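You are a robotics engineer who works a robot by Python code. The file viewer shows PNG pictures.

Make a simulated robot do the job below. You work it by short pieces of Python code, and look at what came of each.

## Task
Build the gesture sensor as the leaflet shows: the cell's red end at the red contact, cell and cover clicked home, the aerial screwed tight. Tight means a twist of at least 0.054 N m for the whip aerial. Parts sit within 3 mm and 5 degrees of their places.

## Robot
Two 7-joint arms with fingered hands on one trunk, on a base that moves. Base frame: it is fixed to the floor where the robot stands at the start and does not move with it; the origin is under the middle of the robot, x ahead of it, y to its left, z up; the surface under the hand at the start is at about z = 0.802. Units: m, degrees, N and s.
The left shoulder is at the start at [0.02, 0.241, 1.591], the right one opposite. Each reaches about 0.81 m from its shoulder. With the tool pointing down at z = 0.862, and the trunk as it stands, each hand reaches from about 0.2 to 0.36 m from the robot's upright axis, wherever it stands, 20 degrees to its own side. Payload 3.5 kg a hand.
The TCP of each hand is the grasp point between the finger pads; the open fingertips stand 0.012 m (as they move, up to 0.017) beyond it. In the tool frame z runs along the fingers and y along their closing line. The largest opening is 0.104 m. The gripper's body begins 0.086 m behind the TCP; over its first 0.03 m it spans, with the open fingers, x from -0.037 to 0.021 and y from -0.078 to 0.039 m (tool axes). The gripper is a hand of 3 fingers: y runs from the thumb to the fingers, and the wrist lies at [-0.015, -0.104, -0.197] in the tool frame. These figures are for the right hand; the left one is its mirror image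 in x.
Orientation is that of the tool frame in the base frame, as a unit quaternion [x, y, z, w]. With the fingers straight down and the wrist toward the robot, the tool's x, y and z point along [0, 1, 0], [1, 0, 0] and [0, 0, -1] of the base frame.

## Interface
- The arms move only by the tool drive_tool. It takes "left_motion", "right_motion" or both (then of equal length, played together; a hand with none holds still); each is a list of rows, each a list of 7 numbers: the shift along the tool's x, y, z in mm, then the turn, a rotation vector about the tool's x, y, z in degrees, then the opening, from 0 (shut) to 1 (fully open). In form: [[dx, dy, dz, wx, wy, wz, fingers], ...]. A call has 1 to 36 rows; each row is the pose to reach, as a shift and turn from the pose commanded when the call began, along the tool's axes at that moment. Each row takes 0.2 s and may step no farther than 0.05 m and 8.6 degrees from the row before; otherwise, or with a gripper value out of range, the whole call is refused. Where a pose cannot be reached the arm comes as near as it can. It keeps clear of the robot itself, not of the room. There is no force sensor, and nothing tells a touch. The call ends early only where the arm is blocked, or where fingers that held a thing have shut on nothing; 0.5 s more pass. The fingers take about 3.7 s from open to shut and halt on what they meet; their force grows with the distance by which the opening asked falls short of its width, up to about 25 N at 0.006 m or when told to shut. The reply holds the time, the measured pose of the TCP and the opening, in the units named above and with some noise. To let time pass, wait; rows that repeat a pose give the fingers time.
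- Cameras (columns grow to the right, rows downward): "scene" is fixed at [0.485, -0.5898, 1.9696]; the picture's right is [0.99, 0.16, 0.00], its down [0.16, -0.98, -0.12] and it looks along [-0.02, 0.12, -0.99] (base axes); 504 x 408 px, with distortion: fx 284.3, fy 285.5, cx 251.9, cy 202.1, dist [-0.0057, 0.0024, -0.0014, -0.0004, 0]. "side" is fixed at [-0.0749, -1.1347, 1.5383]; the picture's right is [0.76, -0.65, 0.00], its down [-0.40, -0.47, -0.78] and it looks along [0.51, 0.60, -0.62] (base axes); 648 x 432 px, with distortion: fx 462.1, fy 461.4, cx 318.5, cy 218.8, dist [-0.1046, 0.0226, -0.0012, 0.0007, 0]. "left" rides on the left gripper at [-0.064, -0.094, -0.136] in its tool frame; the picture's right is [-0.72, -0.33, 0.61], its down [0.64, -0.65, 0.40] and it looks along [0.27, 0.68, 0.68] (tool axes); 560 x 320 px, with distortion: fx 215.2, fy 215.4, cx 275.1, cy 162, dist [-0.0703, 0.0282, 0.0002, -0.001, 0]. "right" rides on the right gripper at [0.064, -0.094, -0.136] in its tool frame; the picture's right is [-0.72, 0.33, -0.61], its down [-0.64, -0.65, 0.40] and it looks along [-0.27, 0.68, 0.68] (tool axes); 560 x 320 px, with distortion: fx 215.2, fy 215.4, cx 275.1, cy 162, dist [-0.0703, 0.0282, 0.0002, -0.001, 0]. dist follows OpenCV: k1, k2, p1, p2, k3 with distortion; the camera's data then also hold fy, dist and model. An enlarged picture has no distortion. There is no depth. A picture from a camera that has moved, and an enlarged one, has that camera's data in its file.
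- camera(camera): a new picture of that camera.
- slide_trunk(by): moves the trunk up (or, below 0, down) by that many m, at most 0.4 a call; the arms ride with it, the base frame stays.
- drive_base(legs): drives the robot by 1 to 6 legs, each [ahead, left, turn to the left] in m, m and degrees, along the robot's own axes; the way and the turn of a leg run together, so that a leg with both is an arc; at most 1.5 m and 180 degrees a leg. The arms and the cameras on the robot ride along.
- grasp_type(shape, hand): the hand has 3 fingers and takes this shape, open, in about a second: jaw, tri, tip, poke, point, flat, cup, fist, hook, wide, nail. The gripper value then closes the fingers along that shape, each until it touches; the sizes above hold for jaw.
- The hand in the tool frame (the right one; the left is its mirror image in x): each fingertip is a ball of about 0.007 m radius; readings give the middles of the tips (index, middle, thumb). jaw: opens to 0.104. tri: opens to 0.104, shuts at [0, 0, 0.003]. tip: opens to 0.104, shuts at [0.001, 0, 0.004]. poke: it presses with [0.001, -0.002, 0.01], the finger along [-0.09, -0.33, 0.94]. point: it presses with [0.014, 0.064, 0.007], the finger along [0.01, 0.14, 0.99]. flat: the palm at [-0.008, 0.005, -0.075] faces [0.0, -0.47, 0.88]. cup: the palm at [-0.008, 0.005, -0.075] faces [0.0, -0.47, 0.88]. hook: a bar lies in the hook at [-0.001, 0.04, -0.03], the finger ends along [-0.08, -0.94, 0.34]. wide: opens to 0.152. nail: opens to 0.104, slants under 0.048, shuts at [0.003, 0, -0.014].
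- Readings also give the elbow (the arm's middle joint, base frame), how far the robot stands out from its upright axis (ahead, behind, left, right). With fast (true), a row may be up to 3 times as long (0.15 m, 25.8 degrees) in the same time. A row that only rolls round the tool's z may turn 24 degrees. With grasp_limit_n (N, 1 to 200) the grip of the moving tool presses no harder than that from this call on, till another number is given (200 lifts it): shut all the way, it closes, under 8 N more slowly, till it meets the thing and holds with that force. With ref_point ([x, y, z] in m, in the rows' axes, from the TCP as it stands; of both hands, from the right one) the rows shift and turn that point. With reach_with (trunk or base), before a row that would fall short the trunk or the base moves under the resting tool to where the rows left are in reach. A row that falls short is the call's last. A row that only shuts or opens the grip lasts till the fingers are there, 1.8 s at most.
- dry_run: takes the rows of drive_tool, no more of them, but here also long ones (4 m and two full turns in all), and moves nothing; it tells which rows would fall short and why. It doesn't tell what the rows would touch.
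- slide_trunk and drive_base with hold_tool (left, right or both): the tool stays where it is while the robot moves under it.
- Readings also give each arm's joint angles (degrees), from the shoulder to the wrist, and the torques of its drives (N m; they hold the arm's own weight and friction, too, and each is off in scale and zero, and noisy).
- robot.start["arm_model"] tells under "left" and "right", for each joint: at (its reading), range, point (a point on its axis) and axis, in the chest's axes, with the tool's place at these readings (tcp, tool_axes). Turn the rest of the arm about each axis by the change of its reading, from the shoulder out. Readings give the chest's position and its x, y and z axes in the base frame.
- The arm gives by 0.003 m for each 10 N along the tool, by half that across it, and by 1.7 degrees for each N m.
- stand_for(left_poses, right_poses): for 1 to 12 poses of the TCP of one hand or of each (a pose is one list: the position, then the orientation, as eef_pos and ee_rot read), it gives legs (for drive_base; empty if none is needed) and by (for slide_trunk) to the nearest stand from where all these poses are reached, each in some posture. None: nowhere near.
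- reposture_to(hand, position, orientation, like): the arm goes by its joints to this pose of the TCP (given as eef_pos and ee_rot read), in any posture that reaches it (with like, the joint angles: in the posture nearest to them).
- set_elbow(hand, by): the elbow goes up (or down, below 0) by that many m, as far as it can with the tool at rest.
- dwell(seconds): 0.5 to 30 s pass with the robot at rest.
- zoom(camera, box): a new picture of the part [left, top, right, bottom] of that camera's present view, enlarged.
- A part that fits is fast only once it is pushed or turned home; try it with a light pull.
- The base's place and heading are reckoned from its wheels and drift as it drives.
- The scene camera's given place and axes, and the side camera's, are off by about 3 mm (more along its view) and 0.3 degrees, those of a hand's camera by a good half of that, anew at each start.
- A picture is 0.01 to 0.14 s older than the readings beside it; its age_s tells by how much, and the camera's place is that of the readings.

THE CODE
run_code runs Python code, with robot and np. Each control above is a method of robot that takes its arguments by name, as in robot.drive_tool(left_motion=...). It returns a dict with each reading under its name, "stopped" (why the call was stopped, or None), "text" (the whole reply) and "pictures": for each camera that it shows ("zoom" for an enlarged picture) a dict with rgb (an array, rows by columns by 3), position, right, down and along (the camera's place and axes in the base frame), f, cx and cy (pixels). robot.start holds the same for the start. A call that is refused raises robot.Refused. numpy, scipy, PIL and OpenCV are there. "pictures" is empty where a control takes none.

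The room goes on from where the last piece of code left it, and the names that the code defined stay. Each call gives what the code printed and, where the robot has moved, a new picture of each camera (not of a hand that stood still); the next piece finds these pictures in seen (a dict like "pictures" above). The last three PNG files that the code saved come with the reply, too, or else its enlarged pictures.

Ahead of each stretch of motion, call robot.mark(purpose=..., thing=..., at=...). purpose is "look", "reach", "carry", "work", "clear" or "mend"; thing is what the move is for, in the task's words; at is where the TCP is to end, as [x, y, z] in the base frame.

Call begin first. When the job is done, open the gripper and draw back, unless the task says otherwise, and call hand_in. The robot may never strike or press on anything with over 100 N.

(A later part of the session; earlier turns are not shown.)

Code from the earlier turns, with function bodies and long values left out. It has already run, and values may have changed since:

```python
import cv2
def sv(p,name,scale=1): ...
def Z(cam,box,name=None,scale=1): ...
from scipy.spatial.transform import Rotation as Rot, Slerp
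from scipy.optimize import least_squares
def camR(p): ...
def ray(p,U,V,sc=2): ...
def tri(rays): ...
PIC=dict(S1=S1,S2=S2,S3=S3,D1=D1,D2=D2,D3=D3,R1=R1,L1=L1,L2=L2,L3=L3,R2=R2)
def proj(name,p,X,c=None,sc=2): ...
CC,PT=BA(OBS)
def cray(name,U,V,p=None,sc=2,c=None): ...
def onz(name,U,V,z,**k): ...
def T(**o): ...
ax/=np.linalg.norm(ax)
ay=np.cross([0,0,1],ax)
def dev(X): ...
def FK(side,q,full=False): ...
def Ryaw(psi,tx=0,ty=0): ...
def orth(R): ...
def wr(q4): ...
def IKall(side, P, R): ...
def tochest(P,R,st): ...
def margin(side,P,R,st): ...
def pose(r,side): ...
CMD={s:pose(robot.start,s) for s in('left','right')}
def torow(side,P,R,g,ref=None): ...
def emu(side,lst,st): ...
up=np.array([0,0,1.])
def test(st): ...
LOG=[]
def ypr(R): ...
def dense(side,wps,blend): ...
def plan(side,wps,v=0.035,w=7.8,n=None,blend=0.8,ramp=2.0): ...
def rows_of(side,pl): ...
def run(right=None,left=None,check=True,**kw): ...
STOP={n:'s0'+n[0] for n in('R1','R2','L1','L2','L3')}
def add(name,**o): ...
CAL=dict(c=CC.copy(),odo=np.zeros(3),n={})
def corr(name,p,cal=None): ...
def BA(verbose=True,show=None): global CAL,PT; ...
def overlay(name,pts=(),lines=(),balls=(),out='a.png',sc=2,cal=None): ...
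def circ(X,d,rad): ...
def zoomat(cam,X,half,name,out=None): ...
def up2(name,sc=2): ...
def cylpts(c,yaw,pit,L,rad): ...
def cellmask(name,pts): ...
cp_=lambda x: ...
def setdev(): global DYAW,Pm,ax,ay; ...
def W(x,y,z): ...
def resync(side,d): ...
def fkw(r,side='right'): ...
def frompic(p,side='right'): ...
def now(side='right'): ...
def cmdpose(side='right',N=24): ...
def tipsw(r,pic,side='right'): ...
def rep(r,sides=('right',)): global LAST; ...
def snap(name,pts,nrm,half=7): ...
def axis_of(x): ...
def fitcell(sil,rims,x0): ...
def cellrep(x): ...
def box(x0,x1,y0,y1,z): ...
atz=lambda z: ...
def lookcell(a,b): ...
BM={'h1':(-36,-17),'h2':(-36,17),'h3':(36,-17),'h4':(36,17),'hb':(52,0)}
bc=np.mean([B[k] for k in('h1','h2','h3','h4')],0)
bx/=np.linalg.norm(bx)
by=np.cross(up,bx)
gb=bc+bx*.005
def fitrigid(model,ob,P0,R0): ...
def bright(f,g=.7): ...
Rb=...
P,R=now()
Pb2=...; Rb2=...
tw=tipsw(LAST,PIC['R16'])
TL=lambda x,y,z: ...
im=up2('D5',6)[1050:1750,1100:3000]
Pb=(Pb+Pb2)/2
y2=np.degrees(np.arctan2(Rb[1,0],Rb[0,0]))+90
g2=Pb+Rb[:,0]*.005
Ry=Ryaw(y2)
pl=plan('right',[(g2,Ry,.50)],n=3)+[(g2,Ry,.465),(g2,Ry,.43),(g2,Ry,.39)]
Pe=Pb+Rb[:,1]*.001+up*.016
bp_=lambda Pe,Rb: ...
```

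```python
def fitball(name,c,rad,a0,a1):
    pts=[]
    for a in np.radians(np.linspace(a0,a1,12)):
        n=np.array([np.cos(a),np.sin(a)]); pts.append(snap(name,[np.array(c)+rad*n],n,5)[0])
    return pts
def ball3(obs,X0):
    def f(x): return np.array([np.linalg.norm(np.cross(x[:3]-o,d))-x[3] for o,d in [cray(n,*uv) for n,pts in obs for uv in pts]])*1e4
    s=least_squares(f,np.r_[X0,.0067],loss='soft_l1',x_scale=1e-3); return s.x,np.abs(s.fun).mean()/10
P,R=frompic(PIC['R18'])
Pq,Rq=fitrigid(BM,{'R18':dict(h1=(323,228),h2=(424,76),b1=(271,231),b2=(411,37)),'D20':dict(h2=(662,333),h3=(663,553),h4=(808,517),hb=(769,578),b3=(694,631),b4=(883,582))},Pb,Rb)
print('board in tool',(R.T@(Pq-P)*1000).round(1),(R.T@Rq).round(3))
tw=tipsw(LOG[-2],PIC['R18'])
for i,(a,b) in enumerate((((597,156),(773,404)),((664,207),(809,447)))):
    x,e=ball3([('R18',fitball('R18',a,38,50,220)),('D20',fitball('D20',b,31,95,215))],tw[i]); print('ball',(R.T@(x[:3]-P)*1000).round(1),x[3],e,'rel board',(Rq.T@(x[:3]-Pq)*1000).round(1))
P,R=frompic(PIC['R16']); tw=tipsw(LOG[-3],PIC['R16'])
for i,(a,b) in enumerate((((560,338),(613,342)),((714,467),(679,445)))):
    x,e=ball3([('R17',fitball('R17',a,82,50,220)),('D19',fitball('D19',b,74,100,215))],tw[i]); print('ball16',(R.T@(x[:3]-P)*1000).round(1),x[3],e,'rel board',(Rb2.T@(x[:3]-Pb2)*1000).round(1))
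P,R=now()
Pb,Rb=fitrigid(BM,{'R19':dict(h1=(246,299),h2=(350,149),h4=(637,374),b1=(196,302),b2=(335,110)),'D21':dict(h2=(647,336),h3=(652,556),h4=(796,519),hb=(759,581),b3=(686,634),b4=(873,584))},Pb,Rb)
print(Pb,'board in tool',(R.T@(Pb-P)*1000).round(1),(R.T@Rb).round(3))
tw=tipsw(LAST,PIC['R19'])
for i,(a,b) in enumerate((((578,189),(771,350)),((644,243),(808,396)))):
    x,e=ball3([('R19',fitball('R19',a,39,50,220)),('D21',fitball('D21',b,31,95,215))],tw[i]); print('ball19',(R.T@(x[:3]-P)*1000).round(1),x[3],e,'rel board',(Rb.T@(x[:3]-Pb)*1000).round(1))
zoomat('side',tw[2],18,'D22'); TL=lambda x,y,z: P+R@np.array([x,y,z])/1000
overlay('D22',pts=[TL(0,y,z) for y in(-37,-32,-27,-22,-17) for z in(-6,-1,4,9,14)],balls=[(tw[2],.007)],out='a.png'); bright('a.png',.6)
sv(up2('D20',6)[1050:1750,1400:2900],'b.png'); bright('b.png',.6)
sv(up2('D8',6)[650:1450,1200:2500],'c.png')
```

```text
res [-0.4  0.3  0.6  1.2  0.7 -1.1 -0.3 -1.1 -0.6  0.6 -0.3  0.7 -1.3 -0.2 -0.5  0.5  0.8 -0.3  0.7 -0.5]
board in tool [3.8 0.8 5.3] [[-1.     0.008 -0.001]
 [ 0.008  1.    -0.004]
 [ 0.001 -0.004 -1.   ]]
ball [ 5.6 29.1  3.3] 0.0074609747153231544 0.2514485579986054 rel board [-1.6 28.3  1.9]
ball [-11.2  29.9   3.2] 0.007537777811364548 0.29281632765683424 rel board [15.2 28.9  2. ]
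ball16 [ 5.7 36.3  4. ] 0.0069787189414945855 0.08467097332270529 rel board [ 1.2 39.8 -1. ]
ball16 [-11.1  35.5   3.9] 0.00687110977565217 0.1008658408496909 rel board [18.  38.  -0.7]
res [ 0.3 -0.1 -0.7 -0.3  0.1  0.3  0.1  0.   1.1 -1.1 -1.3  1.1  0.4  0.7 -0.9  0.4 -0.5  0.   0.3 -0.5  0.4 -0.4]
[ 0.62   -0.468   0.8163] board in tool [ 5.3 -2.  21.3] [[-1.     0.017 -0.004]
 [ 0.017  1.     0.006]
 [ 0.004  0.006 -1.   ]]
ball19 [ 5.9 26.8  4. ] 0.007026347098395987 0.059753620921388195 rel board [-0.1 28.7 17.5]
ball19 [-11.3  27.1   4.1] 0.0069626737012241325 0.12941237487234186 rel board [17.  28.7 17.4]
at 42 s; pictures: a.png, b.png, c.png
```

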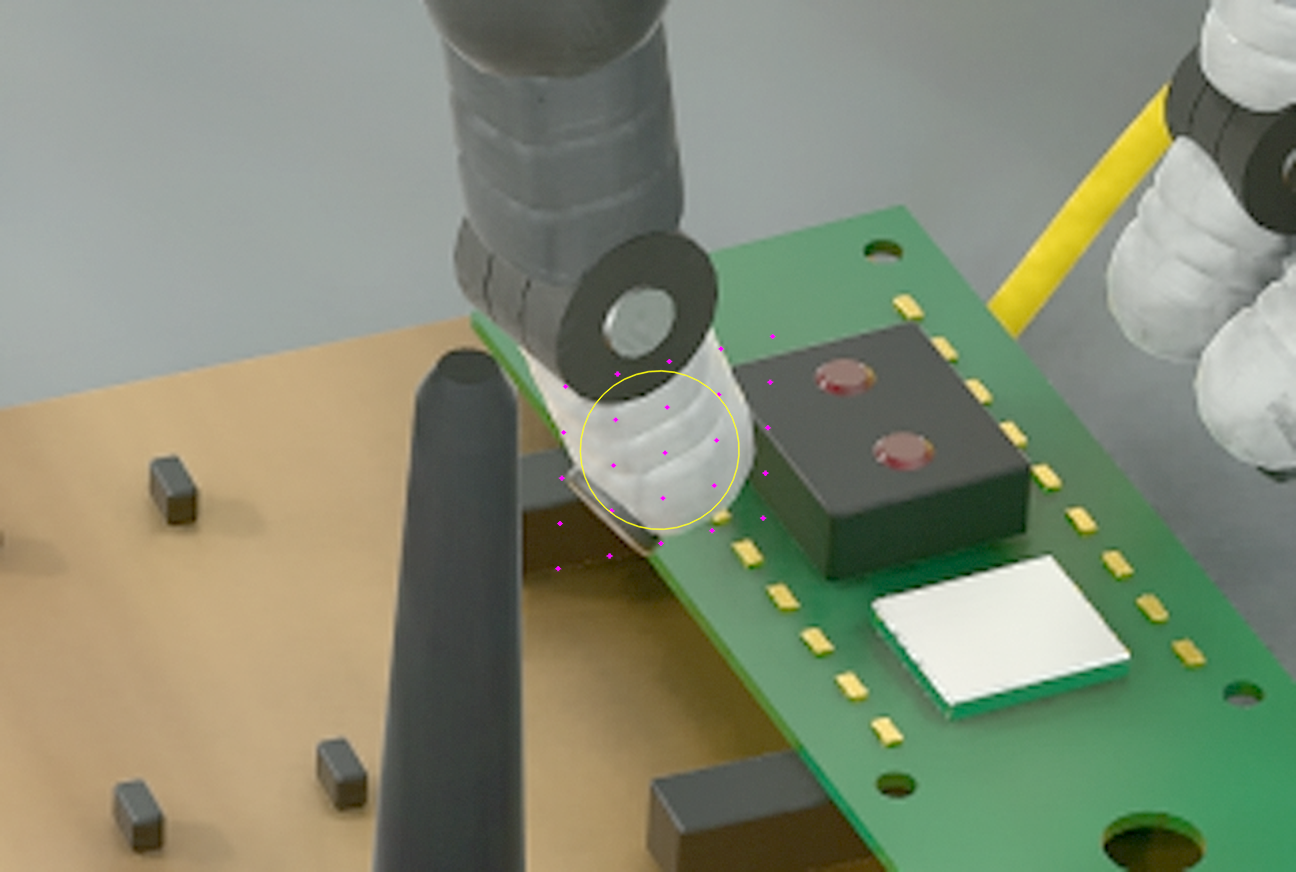

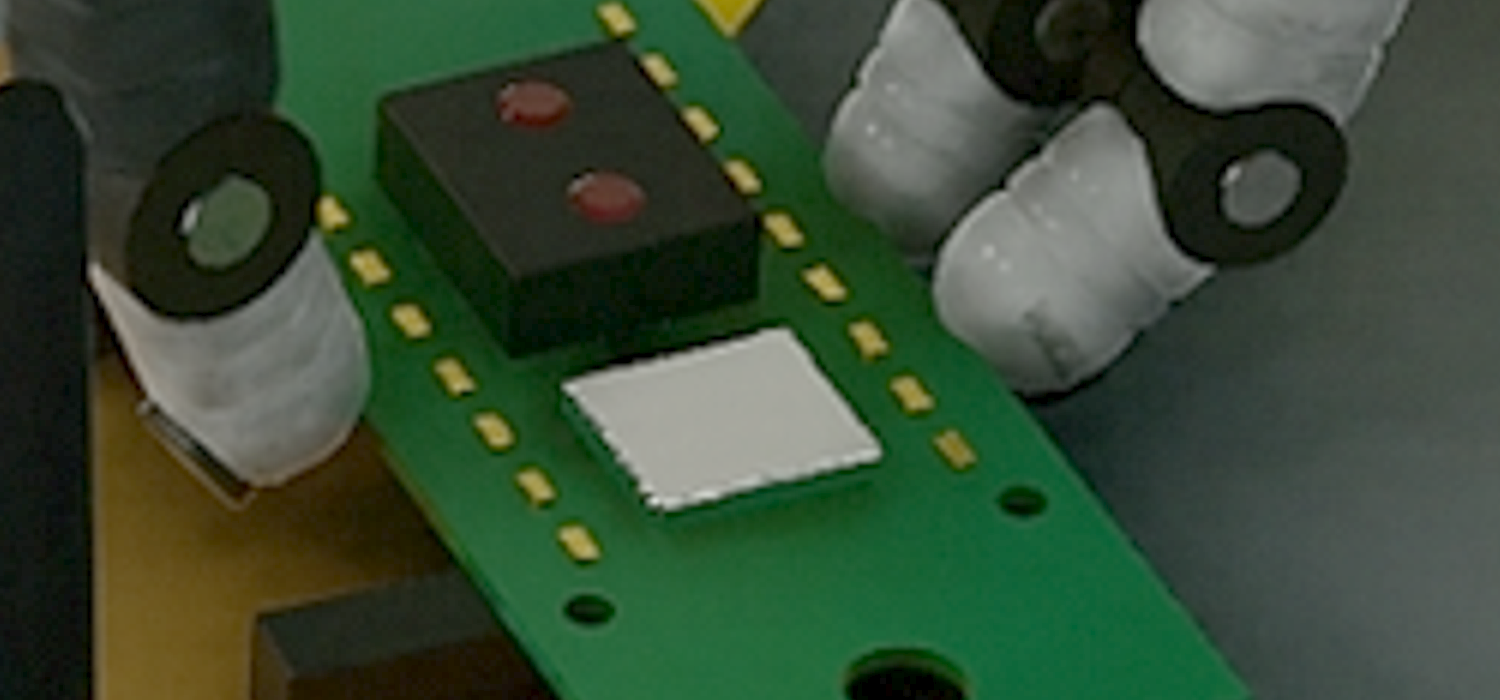

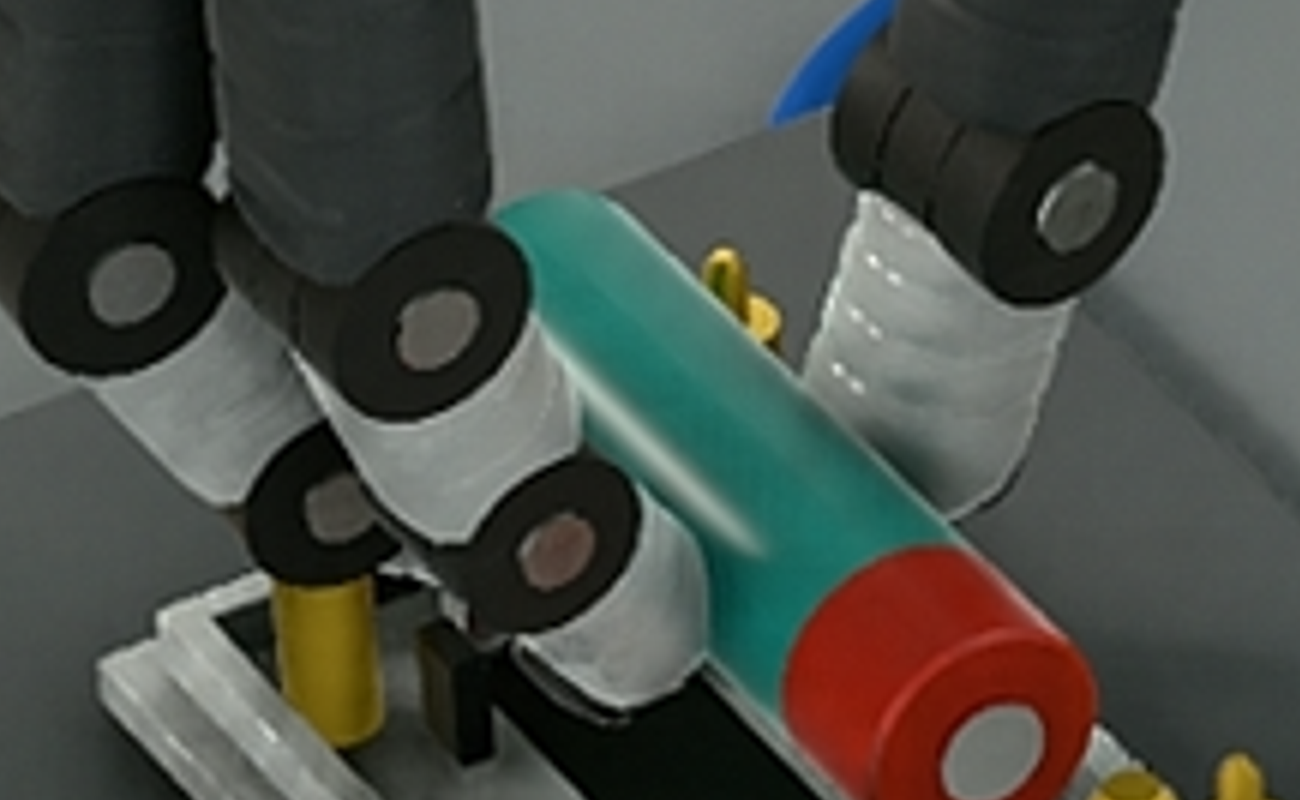

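```python
y2=np.degrees(np.arctan2(Rb[1,0],Rb[0,0]))+90
g2=Pb+Rb[:,0]*.005-Rb[:,1]*.0006; g2[2]=.8204; print(g2,y2)
robot.mark(purpose='mend',thing='board',at=g2.round(4).tolist())
Ry=Ryaw(y2); p0=CMD['right'][0]
pl=[(p0*.6+(g2+up*.0188)*.4,Ry,.445),(g2+up*.017,Ry,.49),(g2+up*.010,Ry,.49),(g2+up*.003,Ry,.49),(g2,Ry,.49),(g2,Ry,.455),(g2,Ry,.42),(g2,Ry,.385),(g2,Ry,.35)]
r=run(pl,grasp_limit_n=4)
zoomat('right',now()[0],110,'R20'); zoomat('side',gb,54,'D23')
overlay('R20',pts=bp_(Pb,Rb)); overlay('D23',pts=bp_(Pb,Rb),out='b.png'); bright('b.png')
```

```text
[ 0.6179 -0.4726  0.8204] -17.997328087800014
t 44.6 right [ 0.6189 -0.4718  0.8196] ypr [-17.96  -0.03  -0.13] err cam [ 1.   0.7 -0.8] fk [1.8 1.3 1.1] rd [ 1.2 -0.   1. ] w 0.042 
  q [37.4, 34.0, -45.6, 68.5, 18.7, -51.7, 51.6] tq [12.81, 5.33, 5.69, 1.72, -0.38, 0.45, 0.0] elbow [0.2586, -0.5316, 1.0912] chest [0.0734, -0.1383, 1.3011] 
  tips [[0.0069, 0.028, 0.0043], [-0.0115, 0.029, 0.0037], [0.0003, -0.0274, 0.0038]]
at 45 s; pictures: scene, right, side, a.png, b.png
```

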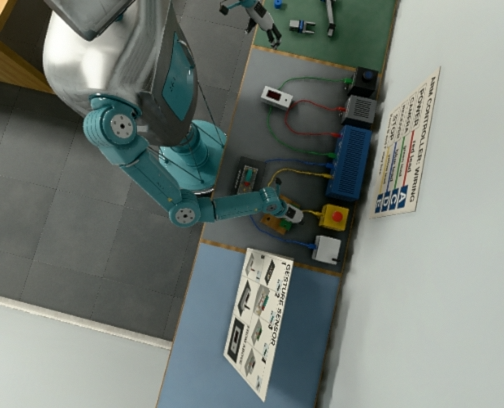

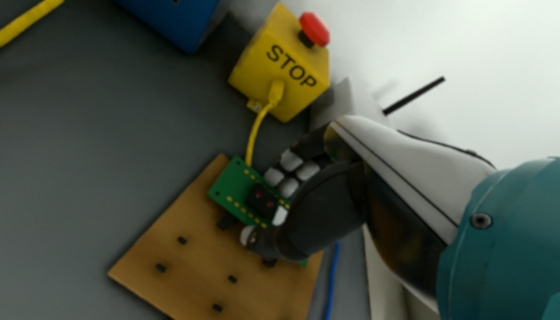

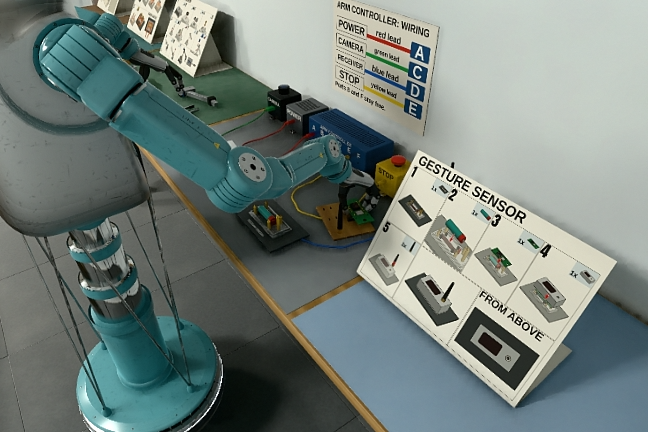

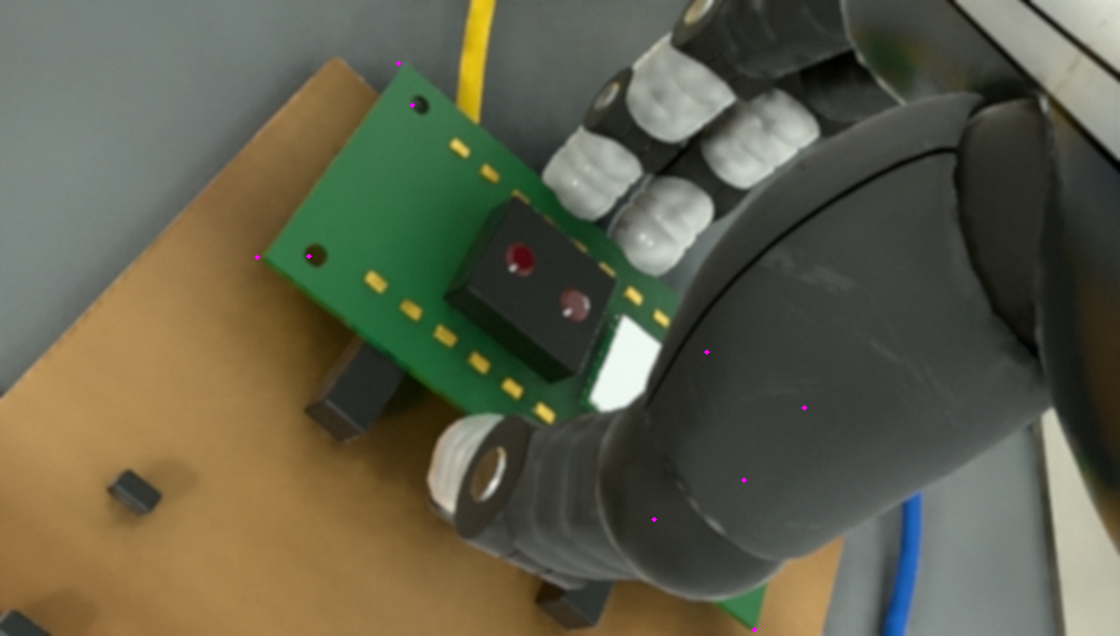

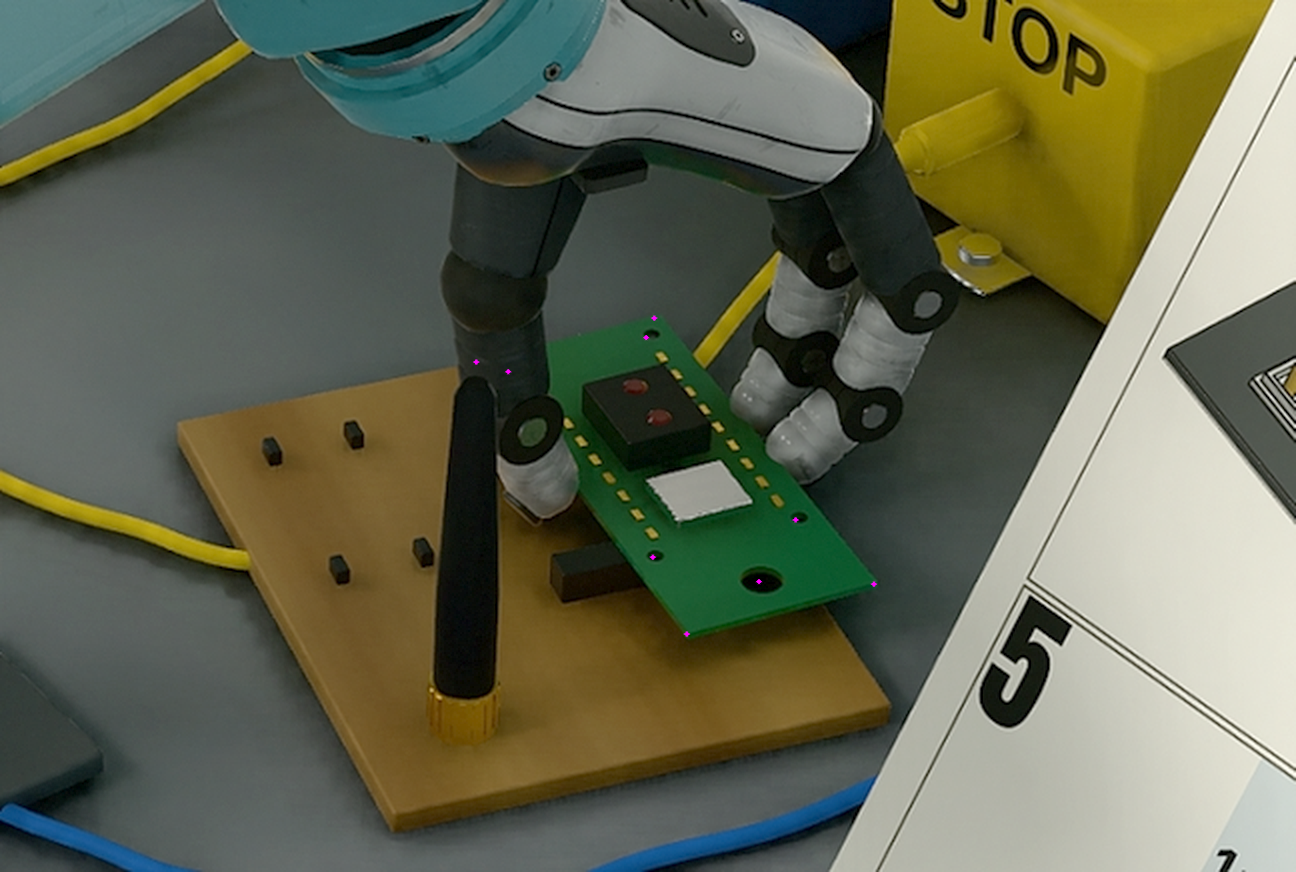

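```python
robot.mark(purpose='carry',thing='board',at=W(5,0,839).round(4).tolist())
r=run([(g2+up*z,Ry,.35) for z in(.003,.009,.016)])
zoomat('right',now()[0],110,'R21'); zoomat('side',gb,54,'D24')
Pe=Pb+Rb[:,1]*.001+up*.016
overlay('R21',pts=bp_(Pe,Rb)); overlay('D24',pts=bp_(Pe,Rb),out='b.png'); bright('b.png')
```

```text
t 45.7 right [ 0.6193 -0.4702  0.8355] ypr [-17.88  -0.03   0.02] err cam [ 1.4  2.3 -0.9] fk [1.3 1.  0.5] rd [ 1.4  0.6 -0.1] w 0.0416 
  q [37.5, 35.4, -45.0, 72.0, 19.4, -54.5, 51.5] tq [12.8, 5.87, 6.02, 1.98, -0.37, 0.39, 0.03] elbow [0.2538, -0.5351, 1.0949] chest [0.0734, -0.1383, 1.3011] 
  tips [[0.0069, 0.028, 0.0043], [-0.0115, 0.029, 0.0037], [0.0003, -0.0274, 0.0038]]
at 46 s; pictures: scene, right, side, a.png, b.png
```

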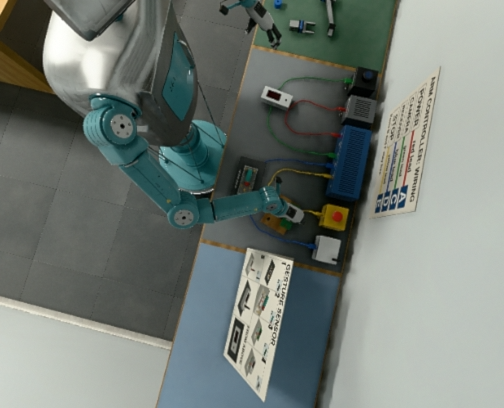

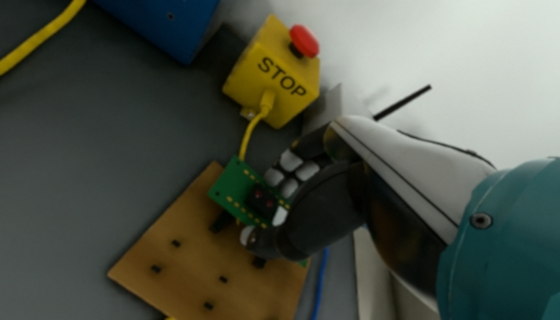

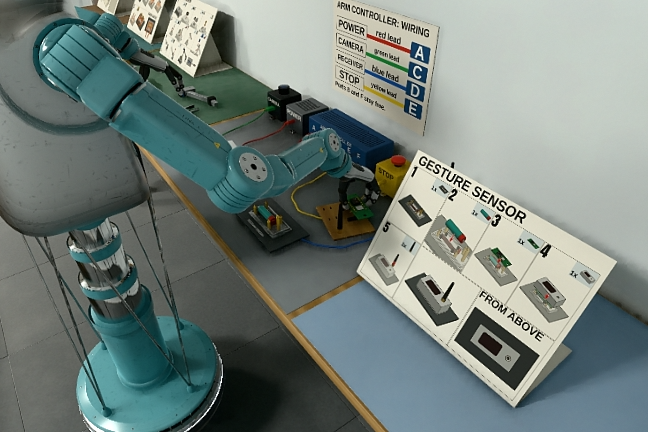

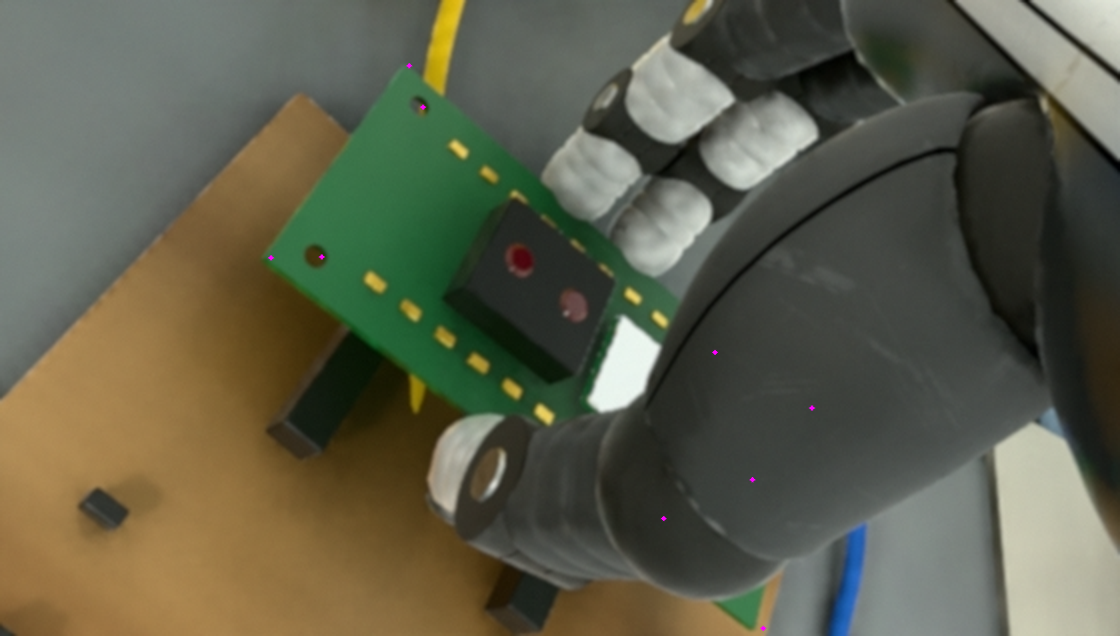

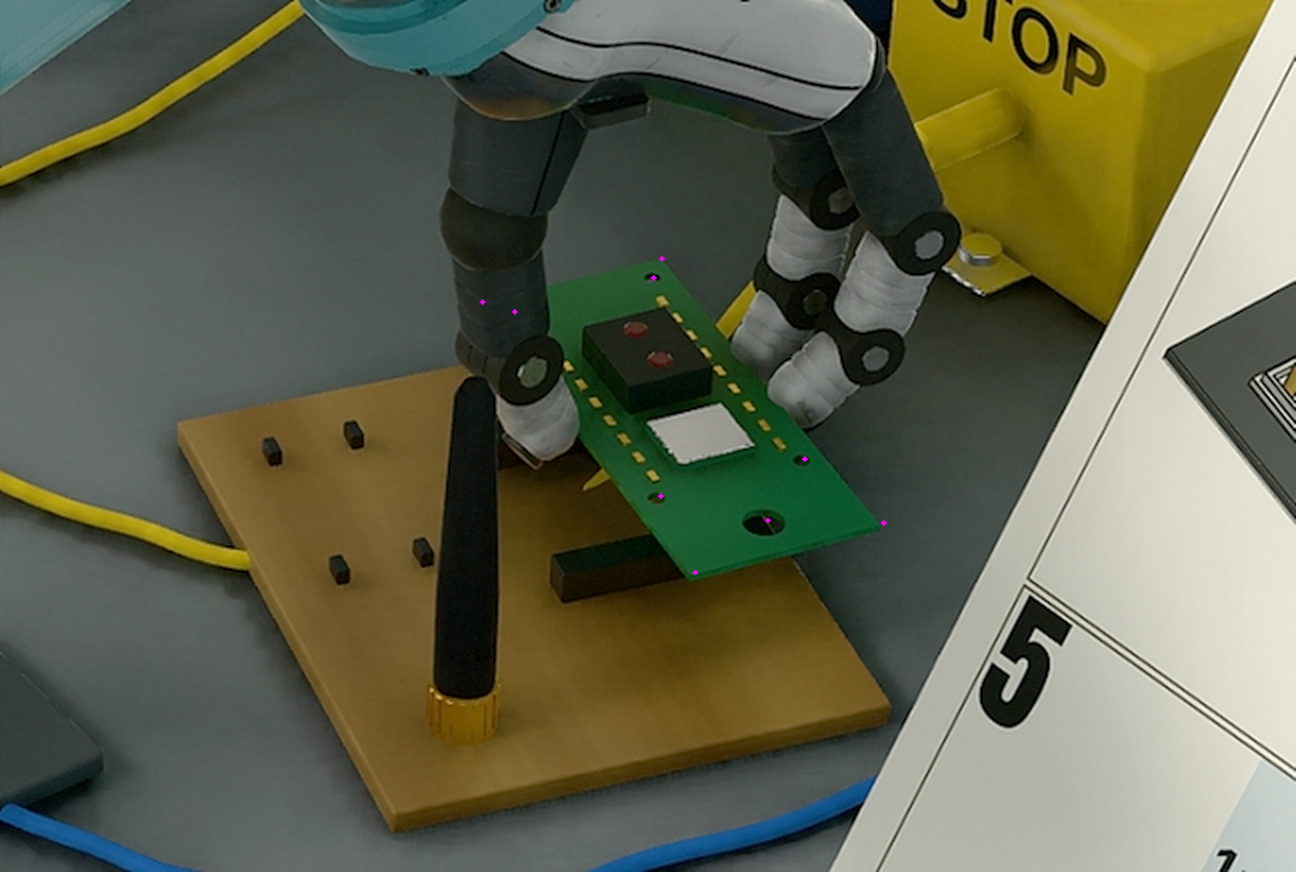

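```python
P,R=now()
Pq,Rq=fitrigid(BM,{'R21':dict(h1=(315,256),h2=(420,106),b1=(263,257),b2=(406,65)),'D24':dict(h2=(652,277),h3=(657,497),h4=(801,460),hb=(763,523),b3=(691,576),b4=(879,527))},Pe,Rb)
tb=R.T@(Pq-P); Rtb=R.T@Rq; print((tb*1000).round(1),Rtb.round(3))
Rdev=np.c_[ax,ay,up]
Rh=Ryaw(ypr(Rdev@Rtb.T)[0]); Ph=W(0,0,862)-Rh@tb; print(Ph,ypr(Rdev@Rtb.T))
p0=CMD['right'][0]
pl=plan('right',[(p0+[-.003,.012,.02],Ry,.35),((.56,-.395,.878),Ryaw(-13),.35),(Ph+[.02,0,.013],Rh,.35),(Ph,Rh,.35)],v=.025,ramp=3); print(len(pl))
r=run(pl)
zoomat('right',W(0,0,850),125,'R22','a.png'); zoomat('side',W(10,0,845),54,'D25','b.png'); zoomat('scene',W(10,0,845),42,'S9','c.png')
```

```text
res [ 0.4  0.  -0.8  0.1  1.4 -0.3 -0.2 -0.5 -0.5  0.4 -0.5  1.7 -0.2  0.7  0.4 -0.1 -0.8 -0.1  0.2 -1.8]
[2.9 0.7 4. ] [[-1.    -0.007 -0.008]
 [-0.007  1.    -0.005]
 [ 0.008 -0.005 -1.   ]]
[ 0.4248 -0.3533  0.866 ] [-5.6758  0.2751 -0.4431]
14
t 48.8 right [ 0.4244 -0.3528  0.8659] ypr [-5.93  0.07 -0.14] err cam [-0.5  0.4 -0. ] fk [-0.2  0.5  1.1] rd [-1.5  0.9  0.5] w 0.0416 
  q [15.5, 47.3, -51.6, 123.7, 3.1, -75.2, 68.8] tq [6.5, 5.76, 5.24, 2.41, -0.61, 0.16, 0.04] elbow [0.1586, -0.5844, 1.0833] chest [0.0739, -0.1381, 1.2997] 
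  tips [[0.0069, 0.028, 0.0043], [-0.0115, 0.029, 0.0037], [0.0003, -0.0274, 0.0038]]
at 49 s; pictures: scene, right, side, a.png, b.png, c.png
```

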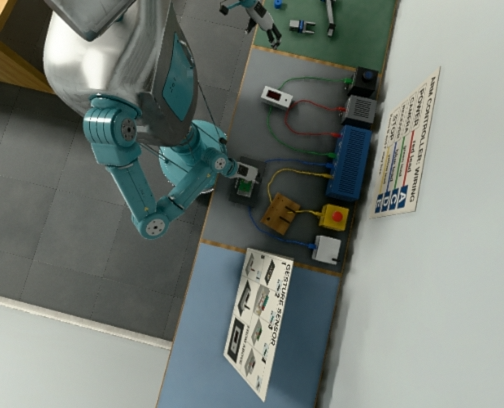

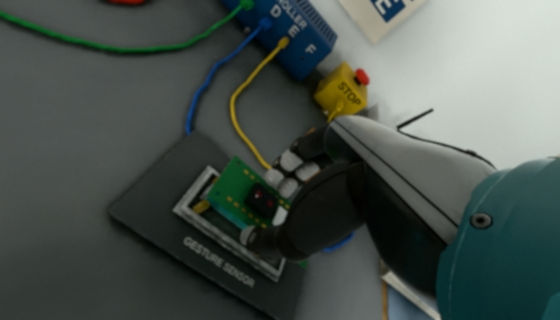

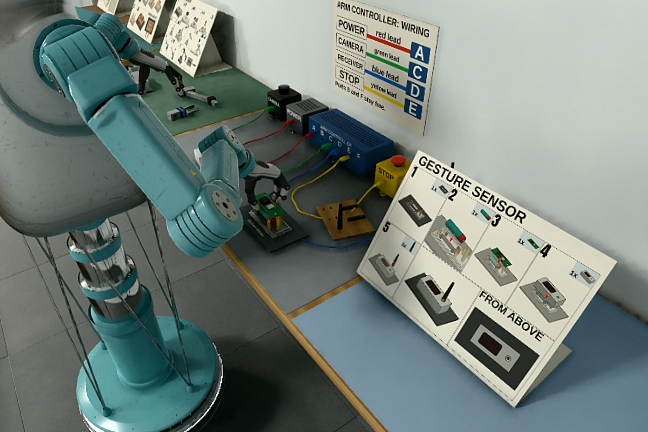

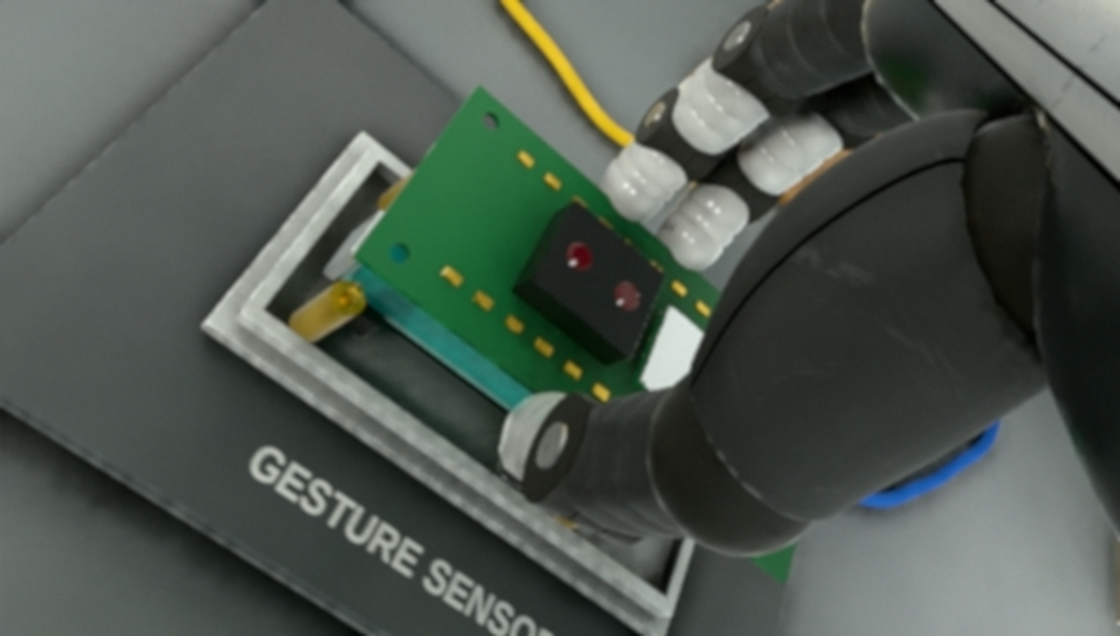

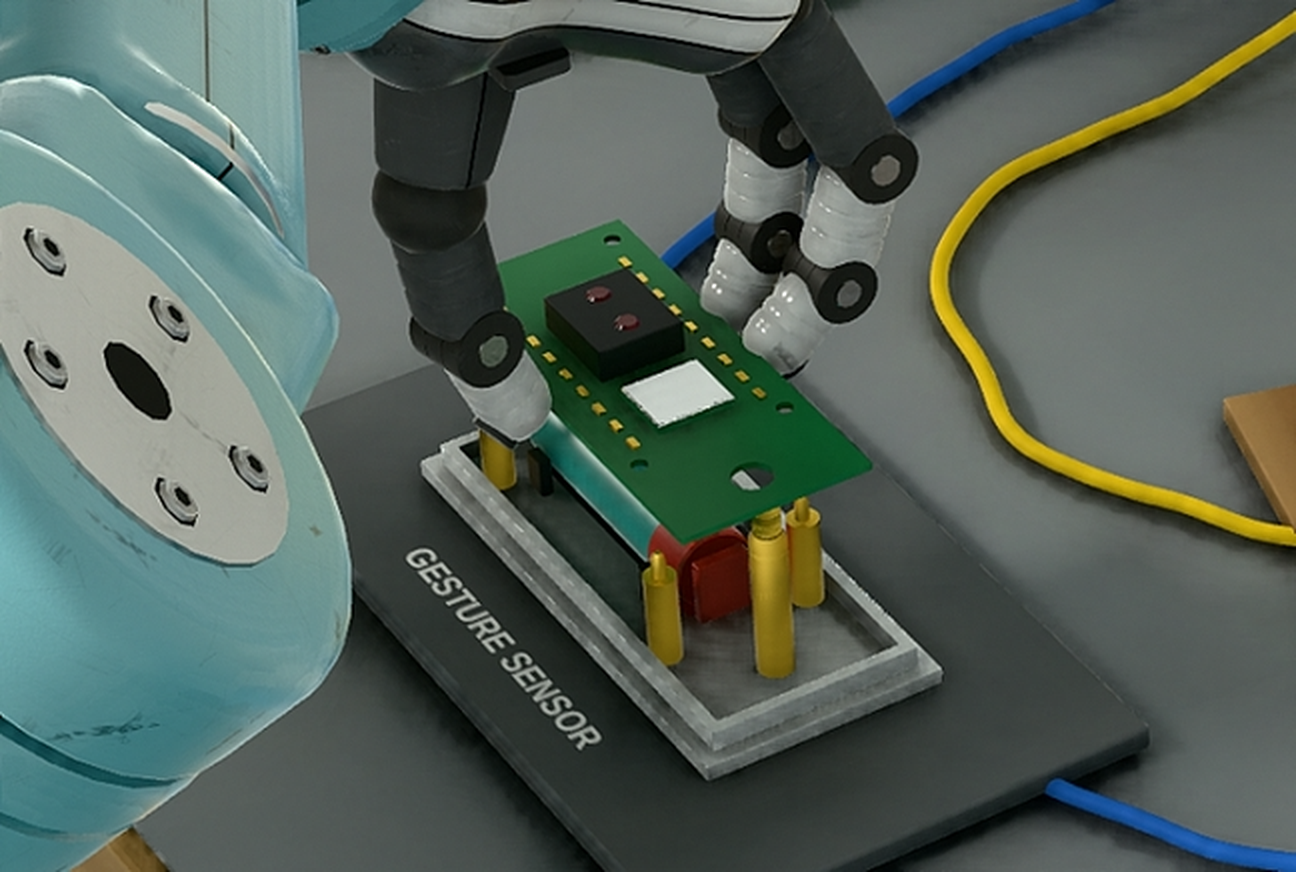

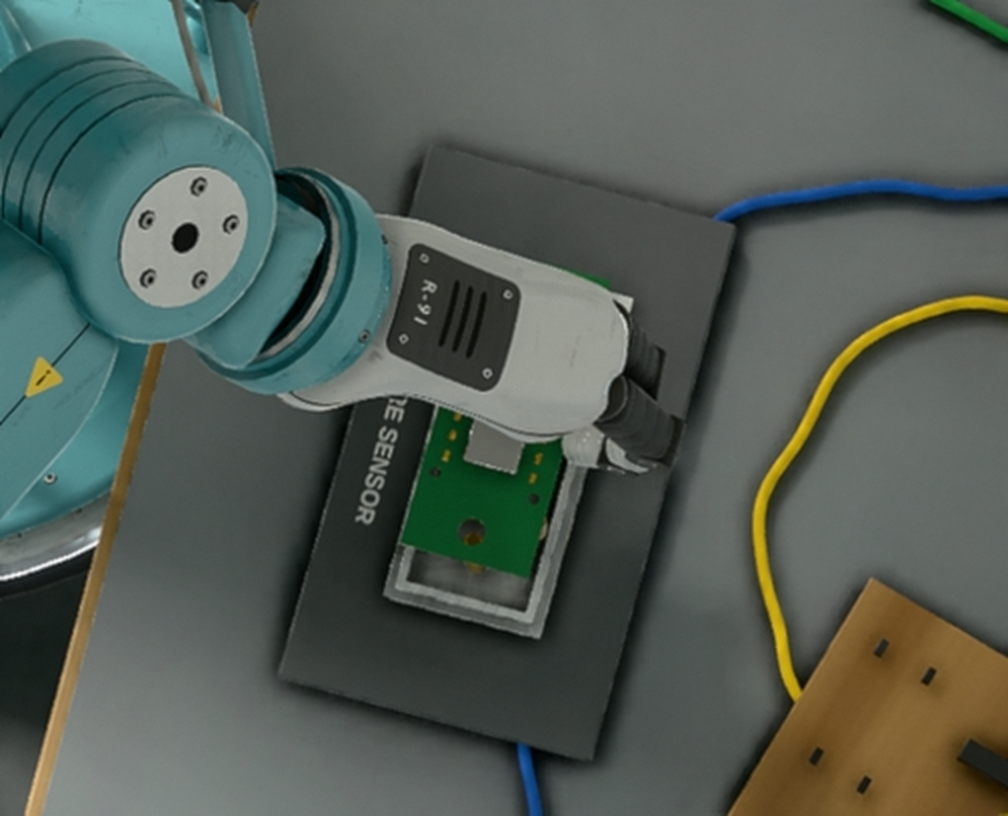

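```python
def refine(name,o,sp=.0008,sr=.12):
    st=STOP[name]
    def f(x):
        CAL['n'][st]=x
        return np.r_[x[:3]/sp,x[3:]/np.radians(sr),np.concatenate([(proj(name,PIC[name],PT[k])-uv)/1.2 for k,uv in o.items()])]
    s=least_squares(f,np.zeros(6),x_scale=1e-3); CAL['n'][st]=s.x; print('refine',(s.x[:3]*1000).round(2),np.degrees(s.x[3:]).round(2),s.fun[6:].round(1))
refine('R22',dict(c1=(201,326),c2=(362,130),P1=(353,294)))
for n,o in {'S9':dict(c3=(384,593),c4=(541,637),c2=(634,298)),'D25':dict(P3=(657,552),c1=(420,462),c3=(710,769),c4=(942,670))}.items(): print({k:(proj(n,PIC[n],PT[k])-uv).round(1) for k,uv in o.items()})
ob={'S9':dict(h3=(435,473),h4=(534,499),hb=(471,531),b3=(399,541),b4=(528,577)),'D25':dict(h2=(612,240),h3=(639,464),h4=(785,408),hb=(752,477),b3=(683,540),b4=(873,463),b2=(616,219)),'R22':dict(h1=(400,253),h2=(490,121),b1=(353,255),b2=(479,86))}
def brep(Pq,Rq):
    for k in('h1','h2','h3','h4','hb'): print(k,(dev(Pq+Rq@np.r_[BM[k],0]/1000)-np.r_[BM[k],0]).round(2),end=' ')
    print('rot',np.degrees(Rot.from_matrix(Rdev.T@Rq).as_rotvec()).round(2))
for use in(('S9','D25'),('D25','R22'),('S9','D25','R22')):
    Pq,Rq=fitrigid(BM,{n:ob[n] for n in use},W(0,0,862),Rdev); brep(Pq,Rq)
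for k in('P1','P2','P3','P4','stud'): print(k,dev(PT[k]).round(2))
```

```text
refine [0.34 0.76 0.13] [0.02 0.15 0.04] [-1.6  1.  -1.6  1.8  2.7 -2.7]
{'c3': array([-0.5,  2.8]), 'c4': array([-1.3,  1. ]), 'c2': array([-0.8, -0.2])}
{'P3': array([ 2.2, -0.6]), 'c1': array([0.4, 0.5]), 'c3': array([-1.4, -0.2]), 'c4': array([ 1. , -1.6])}
res [-0.9 -1.8 -0.9 -1.6 -0.1 -0.7 -0.2  1.1 -0.8 -0.8 -0.9 -0.1  1.3  1.  -0.1  0.   1.3 -0.9  0.6 -0.4 -0.7  0.7  1.6 -0. ]
h1 [ -2.28  -1.62 862.8 ] h2 [ -2.33  -1.62 862.67] h3 [ -2.28  -1.53 862.24] h4 [ -2.33  -1.53 862.11] hb [ -2.31  -1.51 862.05] rot [-0.21  0.45  0.07]
res [ 0.9 -2.1  0.9 -0.4  0.2  0.4  0.9 -0.8 -0.6 -1.1 -0.9  2.2  3.7 -2.  -1.7  2.2 -0.1  1.4  0.   0.6 -0.9 -0.6]
h1 [ -1.58  -1.6  864.16] h2 [ -1.41  -1.6  863.71] h3 [ -1.58  -1.96 863.2 ] h4 [ -1.42  -1.96 862.75] hb [ -1.5   -2.04 862.76] rot [-0.76  0.76 -0.28]
res [-1.9 -0.8 -1.9 -0.  -1.2  0.6 -1.4  2.1 -2.1  0.9  0.6 -2.4  1.7 -0.5  0.7  0.3  1.8 -0.9  0.6 -1.1 -0.1  2.2  3.3 -2.4 -2.3  1.4 -1.1  0.5 -0.5 -0.1 -2.1
 -1.5]
h1 [ -1.73  -1.54 864.14] h2 [ -1.66  -1.55 863.64] h3 [ -1.73  -1.69 863.02] h4 [ -1.67  -1.7  862.52] hb [ -1.7   -1.73 862.53] rot [-0.84  0.89 -0.11]
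P1 [-36.02 -16.86 841.02]
P2 [-35.81  16.81 841.46]
P3 [ 35.87 -17.05 840.7 ]
P4 [ 35.96  17.1  840.46]
stud [ 51.71  -0.35 855.33]
at 49 s; pictures: none, as the robot has not moved
```

```python
Pc=CMD['right'][0]+(ax*2.0+ay*1.5)/1000; Rc=Rh
r=run([(atz(z),Rc,.35) for z in(.8645,.861,.8565)])
zoomat('right',W(0,0,850),125,'R23','a.png'); zoomat('side',W(10,0,845),54,'D26','b.png'); zoomat('scene',W(10,0,845),42,'S10','c.png')
```

```text
t 49.9 right [ 0.426  -0.3559  0.8569] ypr [-5.78  0.1  -0.16] err cam [-0.1 -0.5  0.4] fk [0.3 0.1 0.7] rd [ 0.5 -1.1  0.7] w 0.0416 
  q [15.1, 47.1, -51.7, 121.7, 2.8, -73.2, 68.8] tq [7.18, 4.85, 5.16, 2.14, -0.6, 0.32, 0.0] elbow [0.1576, -0.5836, 1.0838] chest [0.0739, -0.1381, 1.2997] 
  tips [[0.0069, 0.028, 0.0043], [-0.0115, 0.029, 0.0037], [0.0003, -0.0274, 0.0038]]
at 50 s; pictures: scene, right, side, a.png, b.png, c.png
```

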